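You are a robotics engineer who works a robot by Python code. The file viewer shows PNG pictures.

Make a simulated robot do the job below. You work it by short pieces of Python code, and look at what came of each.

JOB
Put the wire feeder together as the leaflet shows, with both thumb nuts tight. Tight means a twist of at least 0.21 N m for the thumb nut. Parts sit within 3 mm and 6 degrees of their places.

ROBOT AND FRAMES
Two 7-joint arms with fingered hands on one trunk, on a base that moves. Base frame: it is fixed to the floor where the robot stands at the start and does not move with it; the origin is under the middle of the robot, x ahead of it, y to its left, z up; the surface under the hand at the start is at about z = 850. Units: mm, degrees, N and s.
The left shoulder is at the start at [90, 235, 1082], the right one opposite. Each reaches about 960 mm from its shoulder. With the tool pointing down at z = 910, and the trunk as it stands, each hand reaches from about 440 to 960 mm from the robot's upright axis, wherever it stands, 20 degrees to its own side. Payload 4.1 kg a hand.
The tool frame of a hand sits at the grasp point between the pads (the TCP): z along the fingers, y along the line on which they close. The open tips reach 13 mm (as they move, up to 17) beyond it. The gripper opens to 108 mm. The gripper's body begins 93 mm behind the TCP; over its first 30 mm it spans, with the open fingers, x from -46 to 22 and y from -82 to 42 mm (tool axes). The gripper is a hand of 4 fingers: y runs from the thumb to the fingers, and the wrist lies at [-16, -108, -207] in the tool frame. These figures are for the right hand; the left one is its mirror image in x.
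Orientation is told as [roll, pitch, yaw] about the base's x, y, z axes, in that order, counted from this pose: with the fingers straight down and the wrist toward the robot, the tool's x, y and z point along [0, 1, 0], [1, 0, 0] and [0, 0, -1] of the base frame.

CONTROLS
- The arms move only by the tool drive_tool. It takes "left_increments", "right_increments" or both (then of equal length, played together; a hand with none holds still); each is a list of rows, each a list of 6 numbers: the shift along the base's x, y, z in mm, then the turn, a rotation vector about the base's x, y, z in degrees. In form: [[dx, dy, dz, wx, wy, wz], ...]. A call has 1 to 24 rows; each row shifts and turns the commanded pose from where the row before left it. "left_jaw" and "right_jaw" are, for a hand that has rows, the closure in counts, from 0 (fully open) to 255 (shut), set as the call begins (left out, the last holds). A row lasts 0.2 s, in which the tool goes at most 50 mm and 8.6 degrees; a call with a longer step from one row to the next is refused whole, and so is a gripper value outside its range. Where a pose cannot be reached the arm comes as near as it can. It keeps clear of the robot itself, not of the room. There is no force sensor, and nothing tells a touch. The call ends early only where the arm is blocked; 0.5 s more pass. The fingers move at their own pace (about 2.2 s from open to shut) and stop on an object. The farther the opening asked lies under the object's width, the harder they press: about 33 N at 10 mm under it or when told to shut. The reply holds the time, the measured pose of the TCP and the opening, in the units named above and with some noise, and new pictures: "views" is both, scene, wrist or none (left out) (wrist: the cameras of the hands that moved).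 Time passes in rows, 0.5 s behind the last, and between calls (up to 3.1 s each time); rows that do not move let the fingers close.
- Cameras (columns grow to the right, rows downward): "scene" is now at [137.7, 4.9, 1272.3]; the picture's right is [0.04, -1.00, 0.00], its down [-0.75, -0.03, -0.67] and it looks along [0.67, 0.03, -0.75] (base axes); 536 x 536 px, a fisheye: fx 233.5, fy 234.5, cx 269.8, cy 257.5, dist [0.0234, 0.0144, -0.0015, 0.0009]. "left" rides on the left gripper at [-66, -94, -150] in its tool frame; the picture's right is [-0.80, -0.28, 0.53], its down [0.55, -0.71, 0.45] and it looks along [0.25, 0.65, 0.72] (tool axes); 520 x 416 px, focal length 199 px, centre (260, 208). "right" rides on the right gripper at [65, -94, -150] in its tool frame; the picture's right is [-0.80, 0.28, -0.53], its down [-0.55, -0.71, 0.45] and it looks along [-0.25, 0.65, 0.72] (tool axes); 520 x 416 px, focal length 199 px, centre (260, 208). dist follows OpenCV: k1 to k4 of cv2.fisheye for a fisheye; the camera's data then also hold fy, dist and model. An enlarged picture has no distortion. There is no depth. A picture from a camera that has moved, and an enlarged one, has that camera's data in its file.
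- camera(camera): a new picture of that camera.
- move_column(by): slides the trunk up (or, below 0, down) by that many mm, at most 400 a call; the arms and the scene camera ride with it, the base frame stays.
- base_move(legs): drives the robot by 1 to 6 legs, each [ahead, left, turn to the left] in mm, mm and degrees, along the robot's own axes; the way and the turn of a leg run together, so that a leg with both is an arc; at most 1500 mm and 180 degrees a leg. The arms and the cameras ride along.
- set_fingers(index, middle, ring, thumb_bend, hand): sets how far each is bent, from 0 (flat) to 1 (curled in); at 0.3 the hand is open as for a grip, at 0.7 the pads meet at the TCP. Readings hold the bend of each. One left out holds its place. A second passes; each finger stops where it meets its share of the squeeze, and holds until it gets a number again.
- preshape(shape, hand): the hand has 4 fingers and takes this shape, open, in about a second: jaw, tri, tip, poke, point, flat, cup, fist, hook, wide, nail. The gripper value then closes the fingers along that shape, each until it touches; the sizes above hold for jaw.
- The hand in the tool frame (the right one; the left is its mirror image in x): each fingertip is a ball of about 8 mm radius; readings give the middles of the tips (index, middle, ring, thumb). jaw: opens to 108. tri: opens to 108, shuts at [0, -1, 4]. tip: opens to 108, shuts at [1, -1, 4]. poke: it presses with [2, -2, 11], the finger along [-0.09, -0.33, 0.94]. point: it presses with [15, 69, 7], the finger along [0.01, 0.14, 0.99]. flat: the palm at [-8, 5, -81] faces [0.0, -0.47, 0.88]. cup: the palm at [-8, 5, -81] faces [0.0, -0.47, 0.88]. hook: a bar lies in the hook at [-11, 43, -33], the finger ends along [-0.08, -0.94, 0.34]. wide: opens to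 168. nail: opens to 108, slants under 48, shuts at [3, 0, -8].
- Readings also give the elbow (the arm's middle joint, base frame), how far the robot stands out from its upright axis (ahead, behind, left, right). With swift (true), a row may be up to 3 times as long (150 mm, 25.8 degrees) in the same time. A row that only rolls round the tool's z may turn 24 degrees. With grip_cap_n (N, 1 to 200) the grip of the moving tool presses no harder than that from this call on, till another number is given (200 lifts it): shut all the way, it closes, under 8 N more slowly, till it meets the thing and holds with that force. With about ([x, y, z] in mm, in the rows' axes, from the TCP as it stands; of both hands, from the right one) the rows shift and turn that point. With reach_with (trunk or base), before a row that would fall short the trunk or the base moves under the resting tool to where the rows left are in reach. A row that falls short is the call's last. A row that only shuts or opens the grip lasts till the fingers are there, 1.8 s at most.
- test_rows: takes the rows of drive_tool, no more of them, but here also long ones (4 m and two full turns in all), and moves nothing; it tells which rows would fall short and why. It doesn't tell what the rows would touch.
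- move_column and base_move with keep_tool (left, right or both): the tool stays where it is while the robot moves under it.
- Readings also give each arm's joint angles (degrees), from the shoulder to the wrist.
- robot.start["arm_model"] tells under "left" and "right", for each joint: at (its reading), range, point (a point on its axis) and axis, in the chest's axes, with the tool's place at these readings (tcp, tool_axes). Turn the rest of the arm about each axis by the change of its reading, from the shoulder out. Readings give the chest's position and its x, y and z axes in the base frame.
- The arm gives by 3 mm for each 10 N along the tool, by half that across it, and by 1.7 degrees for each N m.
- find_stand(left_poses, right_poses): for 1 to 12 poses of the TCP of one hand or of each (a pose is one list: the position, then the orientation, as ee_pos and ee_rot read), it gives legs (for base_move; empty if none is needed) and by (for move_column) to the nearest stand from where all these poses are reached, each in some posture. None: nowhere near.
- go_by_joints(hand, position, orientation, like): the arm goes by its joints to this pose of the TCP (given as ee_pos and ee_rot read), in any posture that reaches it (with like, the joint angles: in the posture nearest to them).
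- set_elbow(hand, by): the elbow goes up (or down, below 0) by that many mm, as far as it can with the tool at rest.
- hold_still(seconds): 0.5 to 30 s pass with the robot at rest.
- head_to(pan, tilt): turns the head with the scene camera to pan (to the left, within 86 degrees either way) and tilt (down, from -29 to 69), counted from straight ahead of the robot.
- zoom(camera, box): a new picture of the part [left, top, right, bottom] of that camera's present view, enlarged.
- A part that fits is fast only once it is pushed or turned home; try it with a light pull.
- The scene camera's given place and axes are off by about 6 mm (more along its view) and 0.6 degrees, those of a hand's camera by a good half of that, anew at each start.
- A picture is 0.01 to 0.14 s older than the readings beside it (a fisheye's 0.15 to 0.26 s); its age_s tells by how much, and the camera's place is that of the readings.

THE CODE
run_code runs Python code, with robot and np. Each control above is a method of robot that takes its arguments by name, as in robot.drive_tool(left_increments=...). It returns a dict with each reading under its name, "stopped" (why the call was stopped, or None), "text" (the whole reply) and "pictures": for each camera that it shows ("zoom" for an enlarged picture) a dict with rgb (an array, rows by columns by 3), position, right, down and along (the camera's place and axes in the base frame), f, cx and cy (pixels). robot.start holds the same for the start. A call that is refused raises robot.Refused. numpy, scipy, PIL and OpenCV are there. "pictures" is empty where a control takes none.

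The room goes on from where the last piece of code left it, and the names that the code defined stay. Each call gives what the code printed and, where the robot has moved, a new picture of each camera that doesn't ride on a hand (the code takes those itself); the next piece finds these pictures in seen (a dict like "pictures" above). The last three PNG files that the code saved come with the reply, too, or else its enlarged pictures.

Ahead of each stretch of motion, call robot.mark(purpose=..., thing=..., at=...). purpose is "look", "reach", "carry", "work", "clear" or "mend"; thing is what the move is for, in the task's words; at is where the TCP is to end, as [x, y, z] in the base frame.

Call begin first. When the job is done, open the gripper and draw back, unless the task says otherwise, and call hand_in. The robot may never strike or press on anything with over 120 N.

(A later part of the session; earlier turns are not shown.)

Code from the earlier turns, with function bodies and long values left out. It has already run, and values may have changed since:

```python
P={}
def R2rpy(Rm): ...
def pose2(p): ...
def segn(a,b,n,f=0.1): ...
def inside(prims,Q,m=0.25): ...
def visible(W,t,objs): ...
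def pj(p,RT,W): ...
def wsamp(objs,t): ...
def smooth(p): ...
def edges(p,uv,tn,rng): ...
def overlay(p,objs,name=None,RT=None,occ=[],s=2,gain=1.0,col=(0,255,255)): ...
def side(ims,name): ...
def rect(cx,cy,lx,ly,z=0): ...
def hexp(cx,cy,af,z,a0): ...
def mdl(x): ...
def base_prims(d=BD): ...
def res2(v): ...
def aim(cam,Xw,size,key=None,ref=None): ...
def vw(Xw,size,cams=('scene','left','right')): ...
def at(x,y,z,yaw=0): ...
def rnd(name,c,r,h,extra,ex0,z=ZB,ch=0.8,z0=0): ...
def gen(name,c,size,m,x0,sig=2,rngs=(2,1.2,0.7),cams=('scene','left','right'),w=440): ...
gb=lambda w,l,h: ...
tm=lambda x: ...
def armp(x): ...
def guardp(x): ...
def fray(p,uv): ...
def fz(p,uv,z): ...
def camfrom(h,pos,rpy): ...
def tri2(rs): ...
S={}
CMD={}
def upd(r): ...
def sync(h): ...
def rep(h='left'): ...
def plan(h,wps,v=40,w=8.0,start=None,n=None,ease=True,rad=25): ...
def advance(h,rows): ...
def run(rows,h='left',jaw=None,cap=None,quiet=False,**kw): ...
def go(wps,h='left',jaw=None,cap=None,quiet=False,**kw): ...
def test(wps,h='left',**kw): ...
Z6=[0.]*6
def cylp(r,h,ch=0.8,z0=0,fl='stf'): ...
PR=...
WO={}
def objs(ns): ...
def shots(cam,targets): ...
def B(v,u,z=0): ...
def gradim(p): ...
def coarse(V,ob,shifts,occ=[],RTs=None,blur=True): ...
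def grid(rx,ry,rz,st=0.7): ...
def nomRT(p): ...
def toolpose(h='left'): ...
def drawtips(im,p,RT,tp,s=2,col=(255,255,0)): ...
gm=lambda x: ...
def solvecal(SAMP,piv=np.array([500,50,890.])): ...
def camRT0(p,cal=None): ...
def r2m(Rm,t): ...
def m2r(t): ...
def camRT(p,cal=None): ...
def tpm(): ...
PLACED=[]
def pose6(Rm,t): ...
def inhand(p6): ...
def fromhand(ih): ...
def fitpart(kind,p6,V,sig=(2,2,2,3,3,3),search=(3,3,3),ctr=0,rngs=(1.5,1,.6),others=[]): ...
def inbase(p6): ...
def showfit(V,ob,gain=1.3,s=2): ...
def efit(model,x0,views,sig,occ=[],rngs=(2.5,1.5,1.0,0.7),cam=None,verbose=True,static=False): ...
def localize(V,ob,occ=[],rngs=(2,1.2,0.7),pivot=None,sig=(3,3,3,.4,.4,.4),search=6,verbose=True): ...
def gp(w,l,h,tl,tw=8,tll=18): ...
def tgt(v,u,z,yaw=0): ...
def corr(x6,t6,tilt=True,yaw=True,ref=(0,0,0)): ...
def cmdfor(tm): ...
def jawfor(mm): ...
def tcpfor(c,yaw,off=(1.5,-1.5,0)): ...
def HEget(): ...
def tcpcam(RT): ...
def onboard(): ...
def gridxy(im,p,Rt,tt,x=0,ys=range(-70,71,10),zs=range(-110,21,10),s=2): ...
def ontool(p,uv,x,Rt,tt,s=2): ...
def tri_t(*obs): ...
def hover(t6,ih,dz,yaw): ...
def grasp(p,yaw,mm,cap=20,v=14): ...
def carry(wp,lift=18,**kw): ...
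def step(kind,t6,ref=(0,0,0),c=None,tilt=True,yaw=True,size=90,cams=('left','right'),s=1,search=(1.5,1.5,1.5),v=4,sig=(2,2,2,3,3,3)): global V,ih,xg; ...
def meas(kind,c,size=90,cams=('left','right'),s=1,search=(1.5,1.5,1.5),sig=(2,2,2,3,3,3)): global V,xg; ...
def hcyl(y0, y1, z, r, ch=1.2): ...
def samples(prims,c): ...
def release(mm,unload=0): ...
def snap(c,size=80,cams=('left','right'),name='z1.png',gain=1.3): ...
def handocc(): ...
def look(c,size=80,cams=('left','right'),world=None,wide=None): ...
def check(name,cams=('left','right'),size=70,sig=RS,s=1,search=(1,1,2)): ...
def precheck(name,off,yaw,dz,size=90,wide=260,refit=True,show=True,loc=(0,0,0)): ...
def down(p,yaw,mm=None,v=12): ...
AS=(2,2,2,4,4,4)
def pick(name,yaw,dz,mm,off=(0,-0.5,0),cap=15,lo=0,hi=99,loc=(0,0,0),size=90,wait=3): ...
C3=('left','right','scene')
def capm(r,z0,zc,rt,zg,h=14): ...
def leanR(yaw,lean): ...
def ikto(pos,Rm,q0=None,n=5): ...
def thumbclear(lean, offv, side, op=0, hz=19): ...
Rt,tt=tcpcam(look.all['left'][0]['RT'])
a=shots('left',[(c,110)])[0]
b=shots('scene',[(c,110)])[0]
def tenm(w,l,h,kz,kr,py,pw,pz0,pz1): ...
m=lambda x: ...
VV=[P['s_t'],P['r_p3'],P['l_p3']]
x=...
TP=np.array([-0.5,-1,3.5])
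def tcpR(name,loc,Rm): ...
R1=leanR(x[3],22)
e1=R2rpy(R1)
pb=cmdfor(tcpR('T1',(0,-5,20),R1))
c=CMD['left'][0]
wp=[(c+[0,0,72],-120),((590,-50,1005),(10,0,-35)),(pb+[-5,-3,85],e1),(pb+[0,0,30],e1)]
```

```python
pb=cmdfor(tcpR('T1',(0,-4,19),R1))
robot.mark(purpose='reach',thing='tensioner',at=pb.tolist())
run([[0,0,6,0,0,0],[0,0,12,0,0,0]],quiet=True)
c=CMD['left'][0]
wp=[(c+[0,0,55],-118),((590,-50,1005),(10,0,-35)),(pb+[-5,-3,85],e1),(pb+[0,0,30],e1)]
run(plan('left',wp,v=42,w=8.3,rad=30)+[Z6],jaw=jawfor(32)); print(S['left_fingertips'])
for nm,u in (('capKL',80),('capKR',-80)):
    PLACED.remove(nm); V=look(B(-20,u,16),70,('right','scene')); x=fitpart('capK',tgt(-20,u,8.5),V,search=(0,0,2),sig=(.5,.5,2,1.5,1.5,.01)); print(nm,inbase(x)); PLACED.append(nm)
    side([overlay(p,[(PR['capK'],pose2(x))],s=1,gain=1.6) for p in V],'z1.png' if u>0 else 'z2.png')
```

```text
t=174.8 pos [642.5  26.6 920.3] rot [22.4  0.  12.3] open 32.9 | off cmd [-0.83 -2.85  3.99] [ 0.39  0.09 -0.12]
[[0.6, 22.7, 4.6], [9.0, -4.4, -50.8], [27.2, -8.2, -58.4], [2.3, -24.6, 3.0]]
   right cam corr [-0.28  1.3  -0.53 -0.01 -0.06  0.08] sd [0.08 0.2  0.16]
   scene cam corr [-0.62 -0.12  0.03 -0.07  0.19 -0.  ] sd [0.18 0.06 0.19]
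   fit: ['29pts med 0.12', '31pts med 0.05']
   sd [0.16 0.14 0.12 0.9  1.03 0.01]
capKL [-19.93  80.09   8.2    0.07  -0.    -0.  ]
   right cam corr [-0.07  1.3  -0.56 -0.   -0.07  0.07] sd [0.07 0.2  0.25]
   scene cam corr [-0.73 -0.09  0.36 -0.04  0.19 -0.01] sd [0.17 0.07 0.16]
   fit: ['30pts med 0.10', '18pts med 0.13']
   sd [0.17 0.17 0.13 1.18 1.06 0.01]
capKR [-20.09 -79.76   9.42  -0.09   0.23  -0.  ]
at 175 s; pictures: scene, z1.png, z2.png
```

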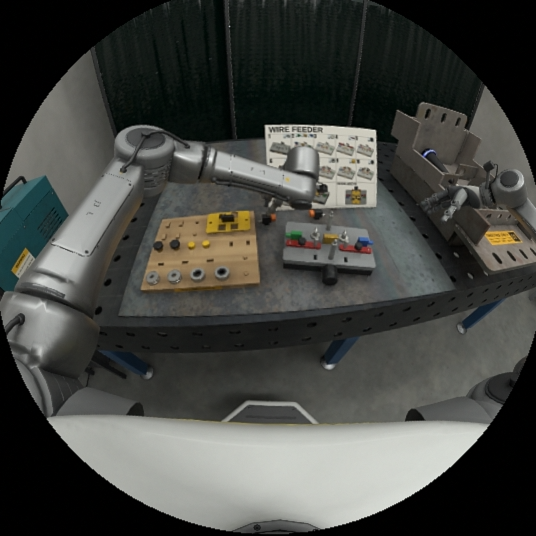

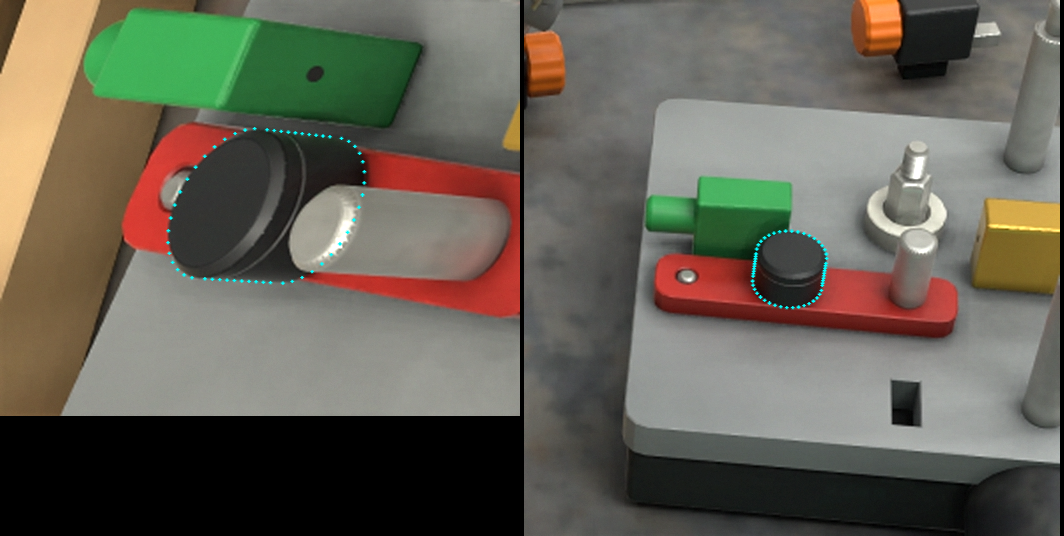

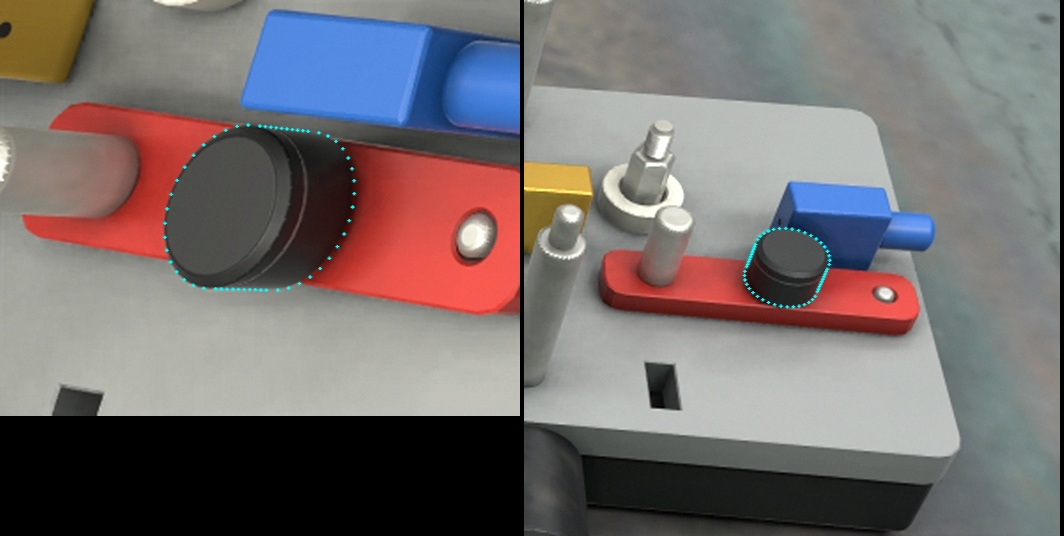

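```python
for nm in ('armL','armR'):
    x=check(nm,cams=('right','scene'),size=125,sig=AS,search=(1,1,2)); WO[nm]=('arm',np.r_[x[:2],B(0,0)[2],0,0,x[5]])
pb_=cmdfor(tcpfor(B(-20,-80,23.3+14.8+5),-4.6,(-1,8,0))); print(pb_)
c=CMD['left'][0]
wp=[(c+[-5,-5,70],(18,0,10)),((540,-130,1005),(6,0,0)),(pb_+[0,10,55],-4.6),(pb_,-4.6)]
test(wp,v=42,w=8.3,rad=30)
```

```text
right cam corr [-0.35  1.2  -0.44 -0.02 -0.04  0.11] sd [0.08 0.2  0.15]
   scene cam corr [-0.62 -0.14 -0.01 -0.07  0.18  0.  ] sd [0.18 0.06 0.18]
   fit: ['66pts med 0.09', '68pts med 0.06']
   sd [0.08 0.1  0.08 0.11 0.34 0.13]
armL in base [-20.09  80.09   0.33   0.4   -0.14 178.85]
   right cam corr [-0.06  1.25 -0.54  0.01 -0.05  0.07] sd [0.05 0.19 0.23]
   scene cam corr [-0.79 -0.09  0.37 -0.04  0.2  -0.01] sd [0.17 0.07 0.16]
   fit: ['68pts med 0.09', '77pts med 0.09']
   sd [0.09 0.09 0.09 0.16 0.45 0.12]
armR in base [-19.87 -79.94   0.34  -0.04  -0.71  -0.89]
[ 481.41 -226.1   940.31]
11 every row is in reach
left fingertips at the last pose, as now bent (base frame): [[503.0, -229.0, 938.0], [477.0, -218.0, 993.0], [475.0, -200.0, 1001.0], [457.0, -223.0, 939.0]]
at 175 s; pictures: scene, z1.png
```

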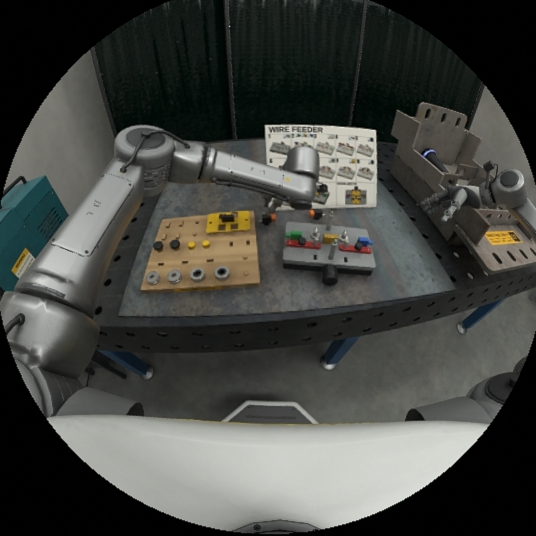

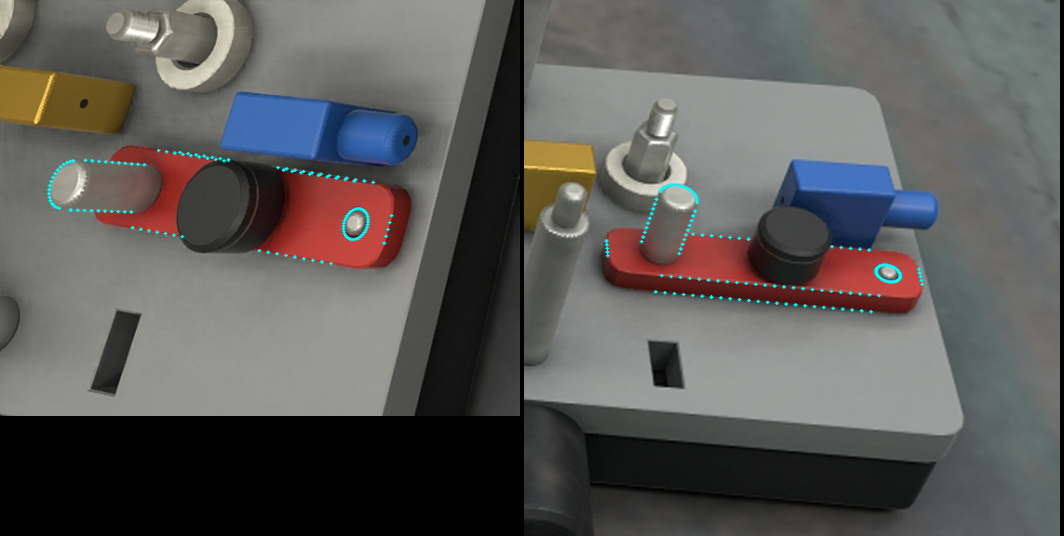

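```python
yw=40.4
pb_=cmdfor(tcpfor(B(-20,-80,26.3),yw,(-1.5,-0.8,0)))
robot.mark(purpose='mend',thing='black cap',at=pb_.tolist())
wp=[(c+[-5,-5,70],(18,0,14)),((540,-130,1005),(6,0,30)),(pb_+[0,10,70],yw),(pb_+[0,0,22],yw)]
test(wp,v=42,w=8.3,rad=30)
run(plan('left',wp,v=42,w=8.3,rad=30)+[Z6,Z6])
def tcpbase():
    V=look(B(0,0,10),200,('left',),wide=[(B(0,60),170),(B(0,-60),170),(B(-40,-90),130)]); return tcpcam(V[0]['RT'])
Rt,tt=tcpbase(); d=tcpfor(B(-20,-80,26.3),yw,(-1,-0.8,0))-tt; print(d)
down(CMD['left'][0]+d,yw,v=10)
Rt,tt=tcpbase(); d=tcpfor(B(-20,-80,26.3),yw,(-1,-0.8,0))-tt; print(d, S['left_fingertips'])
snap(B(-20,-80,20),70,cams=C3)
```

```text
11 every row is in reach
left fingertips at the last pose, as now bent (base frame): [[506.0, -212.0, 943.0], [479.0, -223.0, 998.0], [464.0, -212.0, 1006.0], [468.0, -241.0, 944.0]]
t=177.6 pos [ 488.2 -227.5  947.6] rot [ 0.2  0.  40.2] open 32.9 | off cmd [-0.73 -1.38  2.09] [ 0.15  0.13 -0.2 ]
   left cam corr [-0.14  0.38 -0.8  -0.02 -0.06 -0.  ] sd [0.08 0.09 0.19]
[  0.39  -0.03 -22.22]
t=178.7 pos [ 486.6 -227.2  926.3] rot [ 0.2  0.  40.2] open 32.9 | off cmd [-2.72 -1.04  3.01] [ 0.15  0.13 -0.2 ]
   left cam corr [ 0.37 -0.16 -0.94 -0.2   0.06 -0.  ] sd [0.06 0.09 0.14]
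[ 0.22  0.42 -0.47] [[0.6, 22.7, 4.6], [9.0, -4.4, -50.8], [27.2, -8.2, -58.4], [2.3, -24.6, 3.0]]
at 179 s; pictures: scene, z1.png
```

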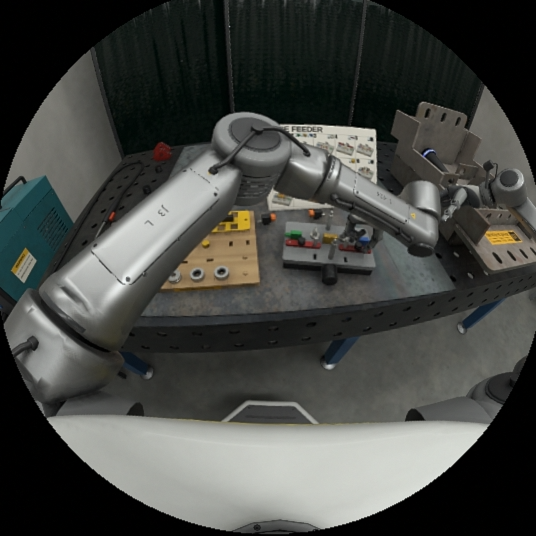

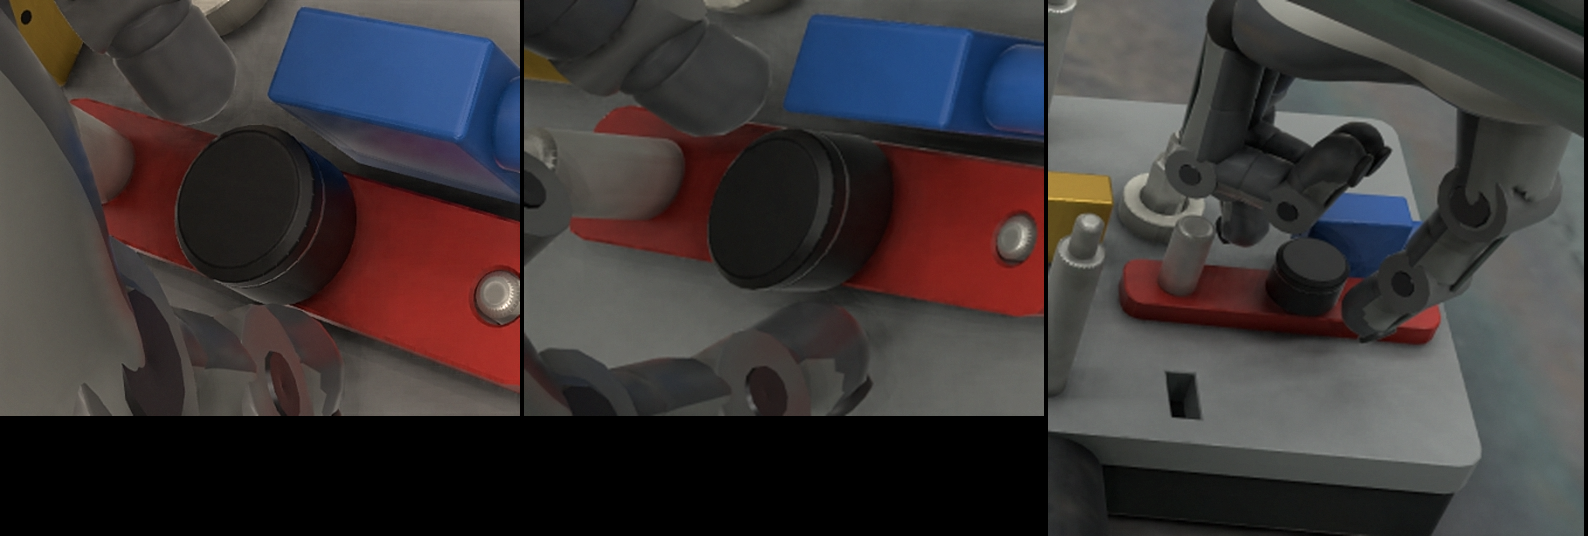

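```python
run([[0.2,0.3,-0.5,0,0,0],Z6,Z6,Z6],jaw=255,cap=30); print(S['left_fingertips'])
def caph(nm,u,v=-20,cams=C3,z=8.7):
    PLACED.remove(nm)
    try:
        V=look(B(v,u,z+8),70,cams); x=fitpart(WO[nm][0],tgt(v,u,z),V,search=(0,0,2.5),sig=(.4,.4,2,1,1,.01))
    finally: PLACED.append(nm)
    Rt,tt=tcpcam(V[0]['RT']); print(nm,inbase(x),'in tool',Rt.T@(x[:3]-tt))
    side([overlay(p,[(PR[WO[nm][0]],pose2(x))],s=1,gain=1.6,occ=handocc()) for p in V],'z1.png'); return x
caph('capKR',-80)
robot.mark(purpose='work',thing='black cap',at=(np.array(S['left_ee_pos'])-[0,0,1]).tolist())
run([[0,0,-3.5,0,0,0],[0,0,-3.5,0,0,0],[0,0,-3.5,0,0,0],Z6]); print(S['left_fingertips'])
caph('capKR',-80);
```

```text
t=180.8 pos [ 486.6 -226.3  931.4] rot [ 0.1  0.  40.2] open 11.5 | off cmd [-2.92 -0.44  8.61] [ 0.08  0.06 -0.2 ]
[[-1.9, 6.7, 2.0], [9.1, -3.1, -61.7], [27.5, -5.8, -70.3], [-1.4, -9.1, 0.8]]
   left cam corr [ 0.59  0.7  -1.6  -0.07 -0.1   0.03] sd [0.09 0.12 0.24]
   right cam corr [-1.07  0.83 -0.03  0.05  0.06  0.08] sd [0.1  0.34 0.41]
   scene cam corr [-0.35 -0.14  0.02 -0.02  0.22 -0.01] sd [0.18 0.07 0.16]
   fit: ['24pts med 0.07', '26pts med 0.06', '13pts med 0.06']
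   sd [0.11 0.14 0.16 0.88 0.8  0.01]
capKR [-19.85 -79.7    9.7   -0.21  -0.35  -0.  ] in tool [-1.96 -0.38 22.26]
time_s: 182.1
left_ee_pos: [489.7, -225.0, 931.3]
left_ee_rot: [-0.5, 0.0, 40.3]
left_opening: 6.5
left_shape: tip
left_bend: [0.72, 0.93, 0.95, 0.65]
left_fingertips: [[-2.7, -1.5, 2.7], [10.2, -4.1, -50.8], [27.2, -8.5, -60.3], [-0.5, -12.0, 2.1]]
left_joint angles: [106.8, -2.8, -92.1, 76.6, 80.4, -96.7, 139.8]
left_elbow: [342.5, 49.0, 1221.4]
right_ee_pos: [528.1, -445.9, 1031.7]
right_ee_rot: [44.9, 20.0, -10.0]
right_opening: 107.8
right_shape: jaw
right_bend: [0.3, 0.3, 0.3, 0.3]
right_fingertips: [[8.7, 60.7, 4.2], [-10.3, 62.3, 3.4], [-28.5, 62.2, 0.1], [-6.2, -60.9, 2.0]]
right_joint angles: [38.5, 85.9, -35.7, 75.5, -56.0, 63.8, -156.8]
right_elbow: [116.4, -607.0, 1153.9]
left joints allow a turn about the tool's z of: [110.0, -30.0]
trunk travel left (down, up): [-655.0, 285.0]
robot x, y, heading: [-85.6, -2.2, 0.2]
stands out: [693.0, 289.0, 320.0, 698.0]
chest position: [-85.8, -0.6, 1149.4]
chest axes: [[1.0, 0.0003, 0.0004], [-0.0003, 1.0, 0.001], [-0.0003, -0.001, 1.0]]
head pan, tilt: [2.4, 48.0]
t=182.1 pos [ 489.7 -225.   931.3] rot [-0.5  0.  40.3] open 6.5 | off cmd [ 0.18  0.86 19.01] [-0.38 -0.32 -0.1 ]
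Traceback (most recent call last):
  File "code104", line 11, in <module>
    run([[0,0,-3.5,0,0,0],[0,0,-3.5,0,0,0],[0,0,-3.5,0,0,0],Z6]); print(S['left_fingertips'])
    ~~~^^^^^^^^^^^^^^^^^^^^^^^^^^^^^^^^^^^^^^^^^^^^^^^^^^^^^^^^^
RuntimeError: move fell short
at 182 s; pictures: scene, z1.png
```

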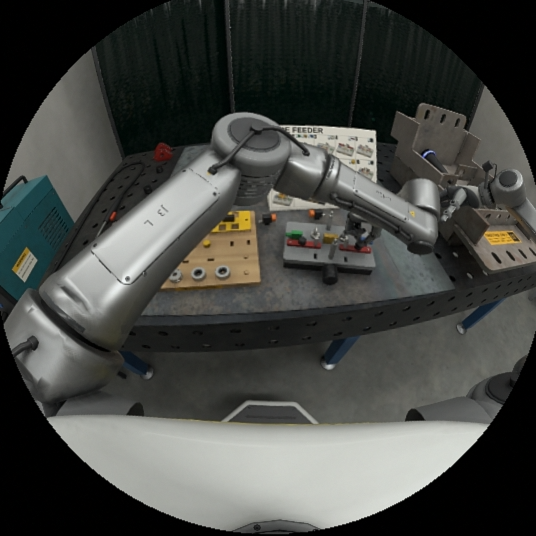

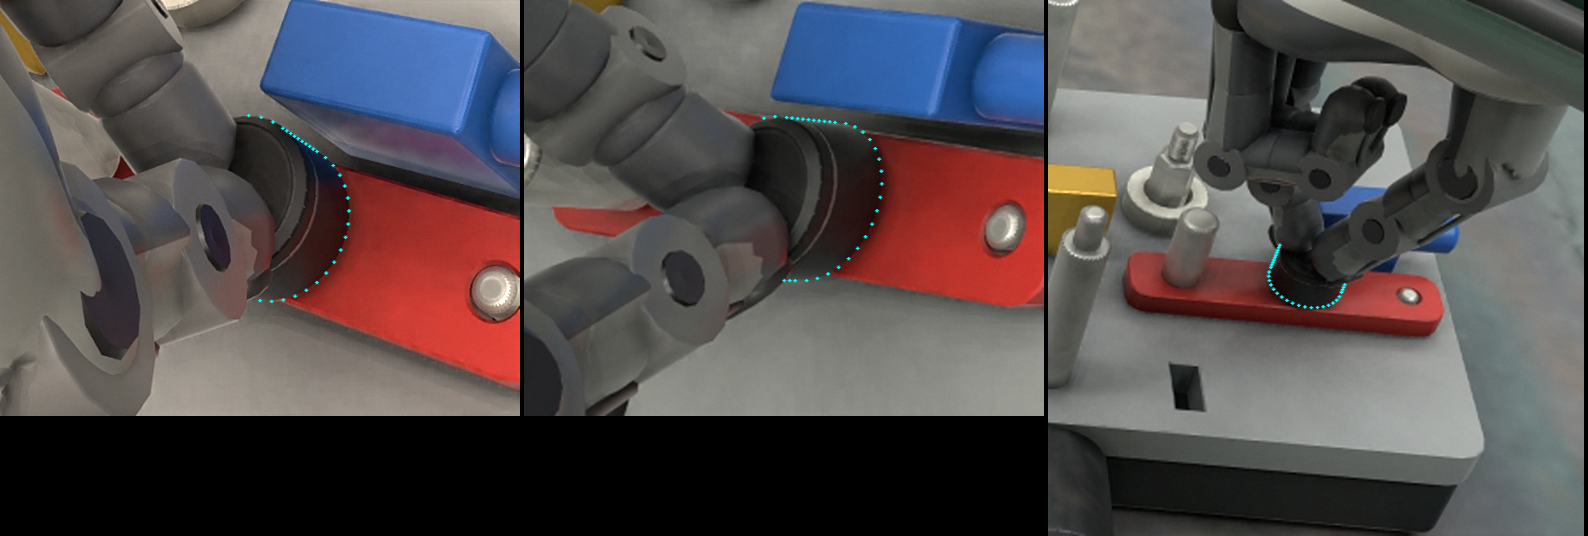

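```python
caph('capKR',-80);
```

```text
left cam corr [-0.33  0.25 -0.49 -0.11 -0.05  0.02] sd [0.09 0.1  0.24]
   right cam corr [-0.43 -0.11 -1.04 -0.05  0.14  0.07] sd [0.1  0.36 0.44]
   scene cam corr [-0.63 -0.37  0.26 -0.02  0.21 -0.03] sd [0.17 0.07 0.16]
   fit: ['25pts med 0.03', '25pts med 0.03', '15pts med 0.10']
   sd [0.11 0.14 0.16 0.87 0.75 0.01]
capKR [-19.95 -79.69   9.79  -0.11  -0.31  -0.  ] in tool [-1.18 -2.53 23.8 ]
at 182 s; pictures: z1.png
```

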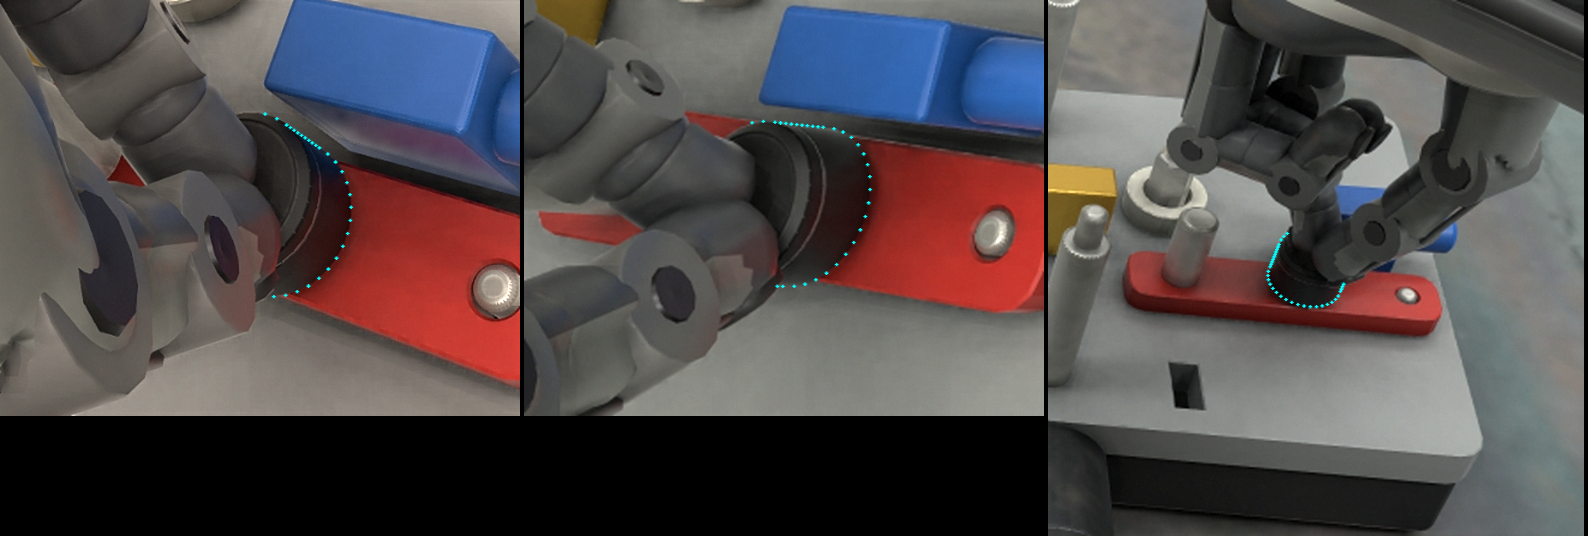

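```python
run([[0,0,9,0,0,0],[0,0,10,0,0,0]],cap=8)
run([Z6],jaw=jawfor(31),cap=200,quiet=True)
Rt,tt=tcpbase(); d=tcpfor(B(-20,-80,23.4),yw,(-1,-0.8,0))-tt; print(d, S['left_fingertips'])
run([[d[0],d[1],d[2]/2,0,0,0],[0,0,d[2]/2,0,0,0]])
run([Z6,Z6,Z6],jaw=255,cap=15); print(S['left_fingertips'])
caph('capKR',-80,z=9.5); z0=S['left_ee_pos'][2]
run([[0,0,1.6,0,0,0],[0,0,1.6,0,0,0],Z6]); print(S['left_fingertips'])
caph('capKR',-80,z=10);
```

```text
t=183.0 pos [ 488.4 -227.2  935.4] rot [ 0.2  0.2 40.1] open 2.6 | off cmd [-1.12 -1.34  4.11] [ 0.02  0.28 -0.3 ]
   left cam corr [ 0.03  0.08 -0.73 -0.06  0.03  0.14] sd [0.07 0.1  0.16]
[ -0.13  -0.93 -11.05] [[0.2, 23.9, 3.7], [8.9, -3.7, -49.8], [27.2, -8.5, -60.3], [0.5, -23.9, 3.0]]
t=184.7 pos [ 487.5 -228.4  922.7] rot [ 0.3  0.1 40.3] open 33.1 | off cmd [-1.9  -1.61  2.46] [ 0.16  0.27 -0.1 ]
t=186.6 pos [ 487.1 -228.2  922.6] rot [ 0.2  0.1 40.3] open 16.9 | off cmd [-2.3  -1.41  2.36] [ 0.09  0.21 -0.1 ]
[[-1.5, 14.8, 4.5], [8.8, -3.0, -61.3], [27.3, -7.3, -68.8], [-0.1, -17.0, 3.0]]
   left cam corr [-0.39 -0.3  -0.67  0.02  0.04  0.12] sd [0.12 0.12 0.33]
   right cam corr [ 0.79 -0.65 -0.55 -0.07  0.06 -0.05] sd [0.1  0.36 0.43]
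   scene cam corr [-0.21 -0.21 -0.13 -0.06  0.18  0.02] sd [0.18 0.07 0.17]
   fit: ['26pts med 0.10', '23pts med 0.11', '16pts med 0.07']
   sd [0.12 0.14 0.13 0.89 0.77 0.01]
capKR [-19.89 -79.71   9.49  -0.36   0.18  -0.  ] in tool [-1.03 -0.39 14.17]
t=187.4 pos [ 487.6 -227.   923.2] rot [ 0.3  0.1 40.3] open 16.8 | off cmd [-1.8  -0.21 -0.24] [ 0.16  0.27 -0.1 ]
[[-1.5, 14.8, 4.5], [8.8, -1.7, -63.9], [27.6, -4.2, -70.6], [-0.1, -17.0, 3.0]]
   left cam corr [ 0.01  1.03 -1.   -0.21 -0.09  0.03] sd [0.12 0.12 0.35]
   right cam corr [ 0.82 -0.62 -0.62 -0.08  0.05 -0.04] sd [0.11 0.38 0.45]
   scene cam corr [-0.64 -0.15  0.21 -0.02  0.22  0.02] sd [0.18 0.07 0.17]
   fit: ['25pts med 0.05', '24pts med 0.17', '14pts med 0.06']
   sd [0.12 0.14 0.14 0.9  0.75 0.01]
capKR [-20.02 -79.76   9.55  -0.22  -0.11   0.  ] in tool [-1.12 -0.18 15.18]
at 187 s; pictures: scene, z1.png
```

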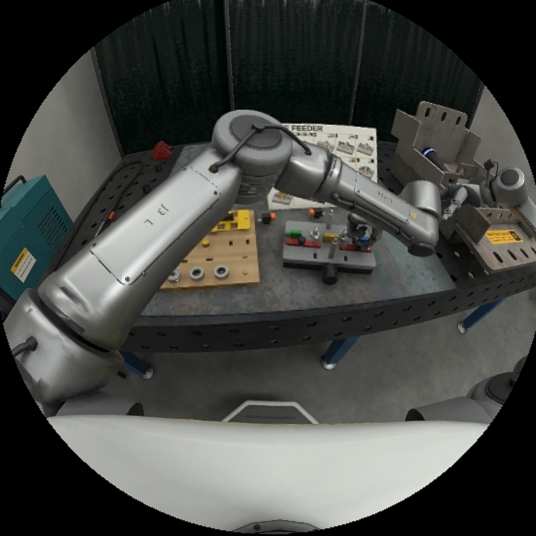

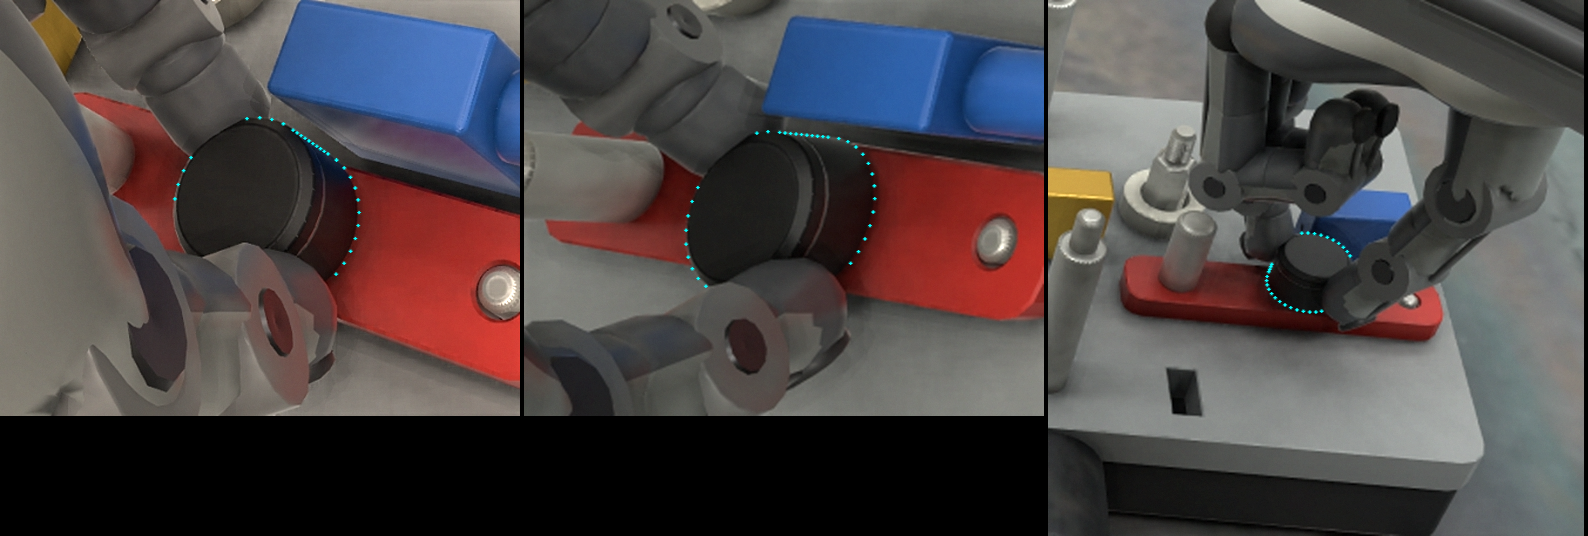

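```python
robot.mark(purpose='clear',thing='black cap',at=[488,-227,990])
release(31,unload=-2.5)
WO['capKR']=('capK',tgt(-20,-80,9.4))
robot.mark(purpose='reach',thing='tensioner',at=pb.tolist())
c=CMD['left'][0]
wp=[(c+[0,0,75],38),((570,-80,1008),(12,0,22)),(pb+[-5,-3,85],e1),(pb+[0,0,28],e1)]
run(plan('left',wp,v=42,w=8.3,rad=30)+[Z6,Z6]); print(S['left_fingertips'])
def precheckR(name,loc,Rm,show=True):
    p6=WO[name][1]; c=p6[:3]; V=shots('left',[(c+[0,0,12],90),(c,300),(B(40,0,10),200)]); occ=handocc()+objs(PLACED)
    x=localize(V,objs(onboard()+['base']),occ=occ,pivot=c,search=4,sig=(2,2,1.5,.25,.25,.25),rngs=(1.5,1,.6),verbose=False)
    Rt,tt=tcpcam(V[0]['RT']); print('   corr',x,'tcp by camera',tt,R2rpy(Rt),'by reading',tpm()[1])
    y=efit(lambda y:[(PR[WO[name][0]],pose2(p6+[y[0],y[1],0,0,0,y[2]]))],[0,0,0],V[:1],[1,1,1.5],occ=occ,rngs=(1.2,.7)); print('   part shift',y)
    if show: side([overlay(p,objs(onboard()+['base']),s=1,occ=occ,gain=1.3) for p in V[:2]],'z1.png')
    return tcpR(name,loc,Rm)+[y[0],y[1],0]-tt
d=precheckR('T1',(0,-4,18.5),R1); print(d)
```

```text
opening 30.0
t=191.6 pos [643.8  30.  915.8] rot [22.2  0.  12.3] open 30.0 | off cmd [0.47 0.55 1.49] [ 0.2   0.04 -0.12]
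[[0.3, 22.7, 4.6], [9.8, -3.9, -51.6], [26.8, -7.7, -60.5], [0.8, -22.8, 3.5]]
   corr [ 1.56  0.05  0.59 -0.21 -0.42 -0.07] tcp by camera [645.72  28.89 913.4 ] [21.97 -0.43 12.32] by reading [647.29  30.53 913.04]
   fit: ['80pts med 0.11']
   part shift [ 0.15 -0.11 -0.07]
[  0.26  -0.39 -28.86]
at 192 s; pictures: scene, z1.png
```

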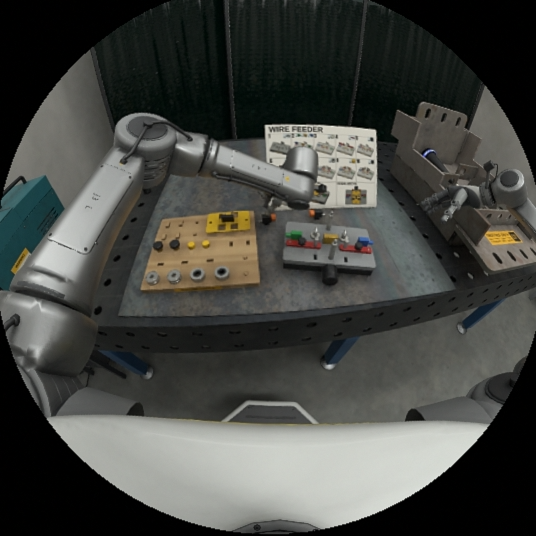

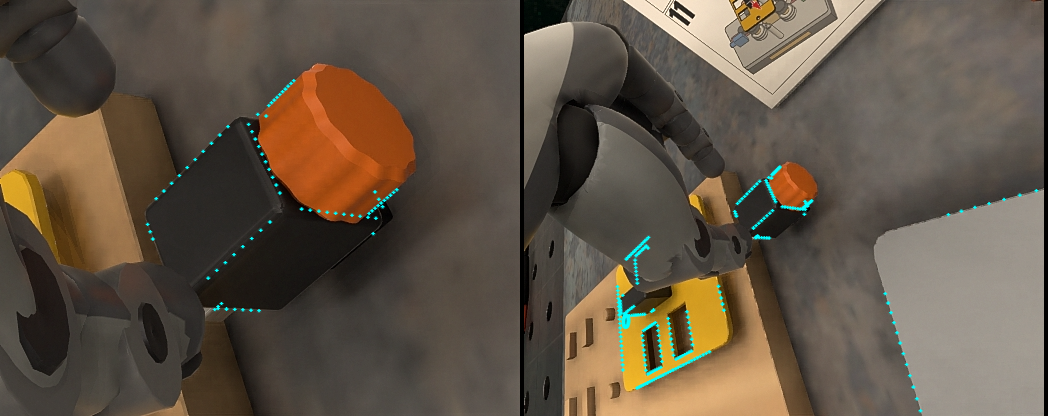

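```python
down(CMD['left'][0]+d,e1,mm=33)
d=precheckR('T1',(0,-4,18.5),R1); print(d)
run([[*map(float,np.clip(0.7*d,-1.5,1.5)),0,0,0],Z6,Z6,Z6],jaw=255,cap=18); print(S['left_fingertips'])
assert 11<S['left_opening']<21
Rp,tp_=pose2(WO['T1'][1]); ih=(R1.T@Rp,TP-R1.T@Rp@[0,-4,18.5])
robot.mark(purpose='carry',thing='tensioner',at=B(-63,-42,22).tolist())
run([[0,0,8,0,0,0],[0,0,14,0,0,0]]); print(S['left_fingertips'])
snap(tp_+[0,0,35],size=100,name='z2.png',cams=('left','right'))
WO.pop('T1')
Rpl=leanR(-94.6,22); epl=R2rpy(Rpl); ph=cmdfor(tgt(-59,-42,21)[:3]-Rpl@ih[1]); print(ph,pose6(Rpl@ih[0],ph))
c=CMD['left'][0]
wp=[([c[0]-3,c[1],985],(22,0,5)),([540,-130,1025],(22,0,-50)),([ph[0],ph[1],1018],epl),(ph,epl)]
test(wp,v=42,w=8.3,rad=35)
```

```text
t=192.6 pos [642.7  31.  885.8] rot [22.2  0.  12.3] open 31.5 | off cmd [-0.9   1.93  0.35] [ 0.2   0.04 -0.12]
   corr [-0.56 -0.21 -0.84 -0.31 -0.38 -0.07] tcp by camera [645.52  28.27 884.28] [21.96 -0.37 12.31] by reading [646.19  31.57 883.04]
   fit: ['70pts med 0.04']
   part shift [-0.01  0.47 -0.21]
[0.31 0.82 0.27]
t=194.9 pos [642.7  31.  885.8] rot [22.2  0.  12.3] open 15.0 | off cmd [-1.11  1.36  0.16] [ 0.2   0.04 -0.12]
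[[-0.2, 12.8, 3.5], [9.3, -2.9, -62.8], [27.6, -4.8, -70.5], [-0.2, -16.8, 3.4]]
t=195.8 pos [642.5  29.5 910.2] rot [22.3 -0.1 12.2] open 14.5 | off cmd [-1.31 -0.14  2.56] [ 0.31 -0.03 -0.22]
[[-0.7, 13.5, 3.5], [9.3, -3.5, -63.7], [27.2, -3.9, -71.0], [0.3, -15.3, 3.9]]
[ 448.68 -187.24  940.1 ] [ 448.68 -187.24  940.1     0.      0.    -94.6 ]
16 every row is in reach
left fingertips at the last pose, as now bent (base frame): [[447.0, -202.0, 938.0], [432.0, -184.0, 1005.0], [446.0, -184.0, 1018.0], [450.0, -172.0, 940.0]]
at 196 s; pictures: scene, z1.png, z2.png
```

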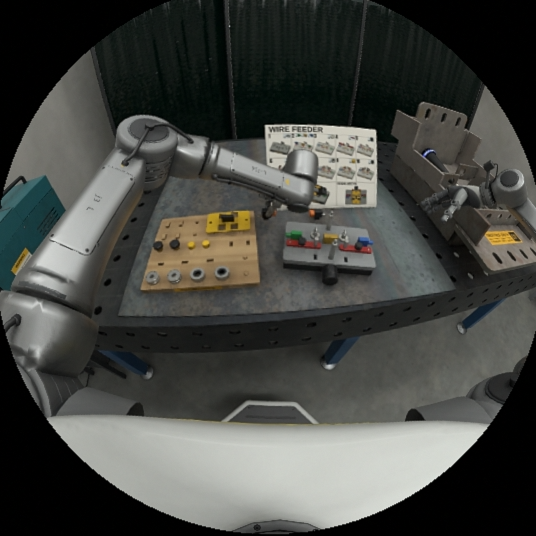

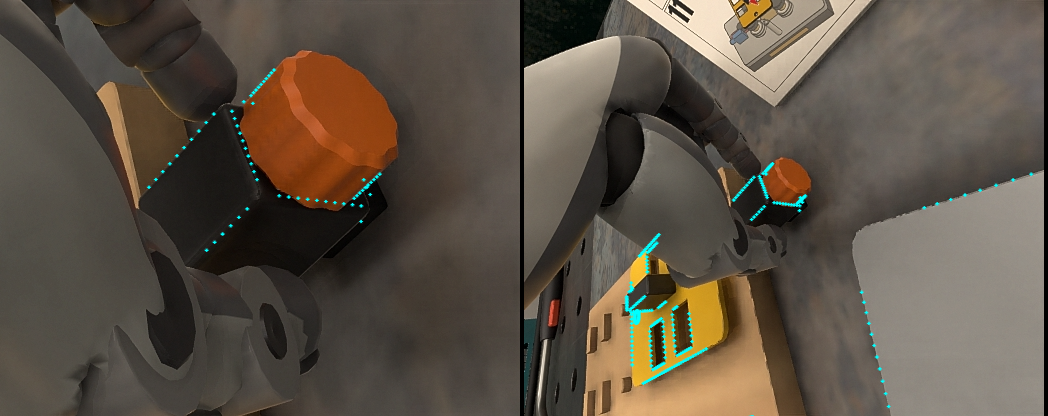

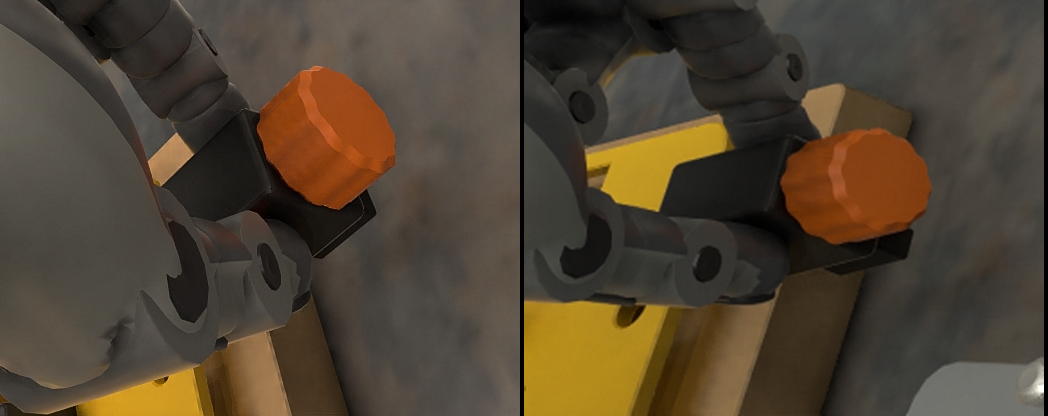

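```python
ph=ph+[-2,0,0]
wp=[([c[0]-3,c[1],990],(22,0,5)),([540,-130,1028],(22,0,-50)),([ph[0],ph[1],1020],epl),(ph,epl)]
run(plan('left',wp,v=42,w=8.3,rad=35)+[Z6,Z6]); print(S['left_fingertips'])
meas('ten',B(-59,-42,25),size=95,s=2,search=(3,3,3),sig=(2,2,2,4,4,4),cams=C3)
```

```text
t=199.9 pos [ 446.6 -188.2  942.5] rot [ 21.8   0.2 -94.6] open 15.4 | off cmd [-0.08 -0.96  2.4 ] [0.22 0.18 0.  ]
[[-0.7, 13.5, 3.5], [9.3, -3.5, -63.7], [27.2, -3.9, -71.0], [0.3, -15.3, 3.9]]
   left cam corr [-1.54  0.21 -1.3   0.16  0.3   0.04] sd [0.11 0.06 0.14]
   right cam corr [ 0.75 -0.75 -0.35 -0.11  0.05 -0.06] sd [0.04 0.18 0.19]
   scene cam corr [-0.45 -0.19  0.17 -0.05  0.03  0.02] sd [0.23 0.09 0.26]
   fit: ['34pts med 0.17', '60pts med 0.11', '22pts med 0.05']
   sd [0.09 0.12 0.14 0.44 0.42 0.35]
in base [-61.07 -39.83  18.58   1.54   1.23 -89.38] in hand [-5.76 -2.69 24.9 ] was [-3.72 -1.   22.15]
at 200 s; pictures: scene, z1.png, z2.png, z3.png
```

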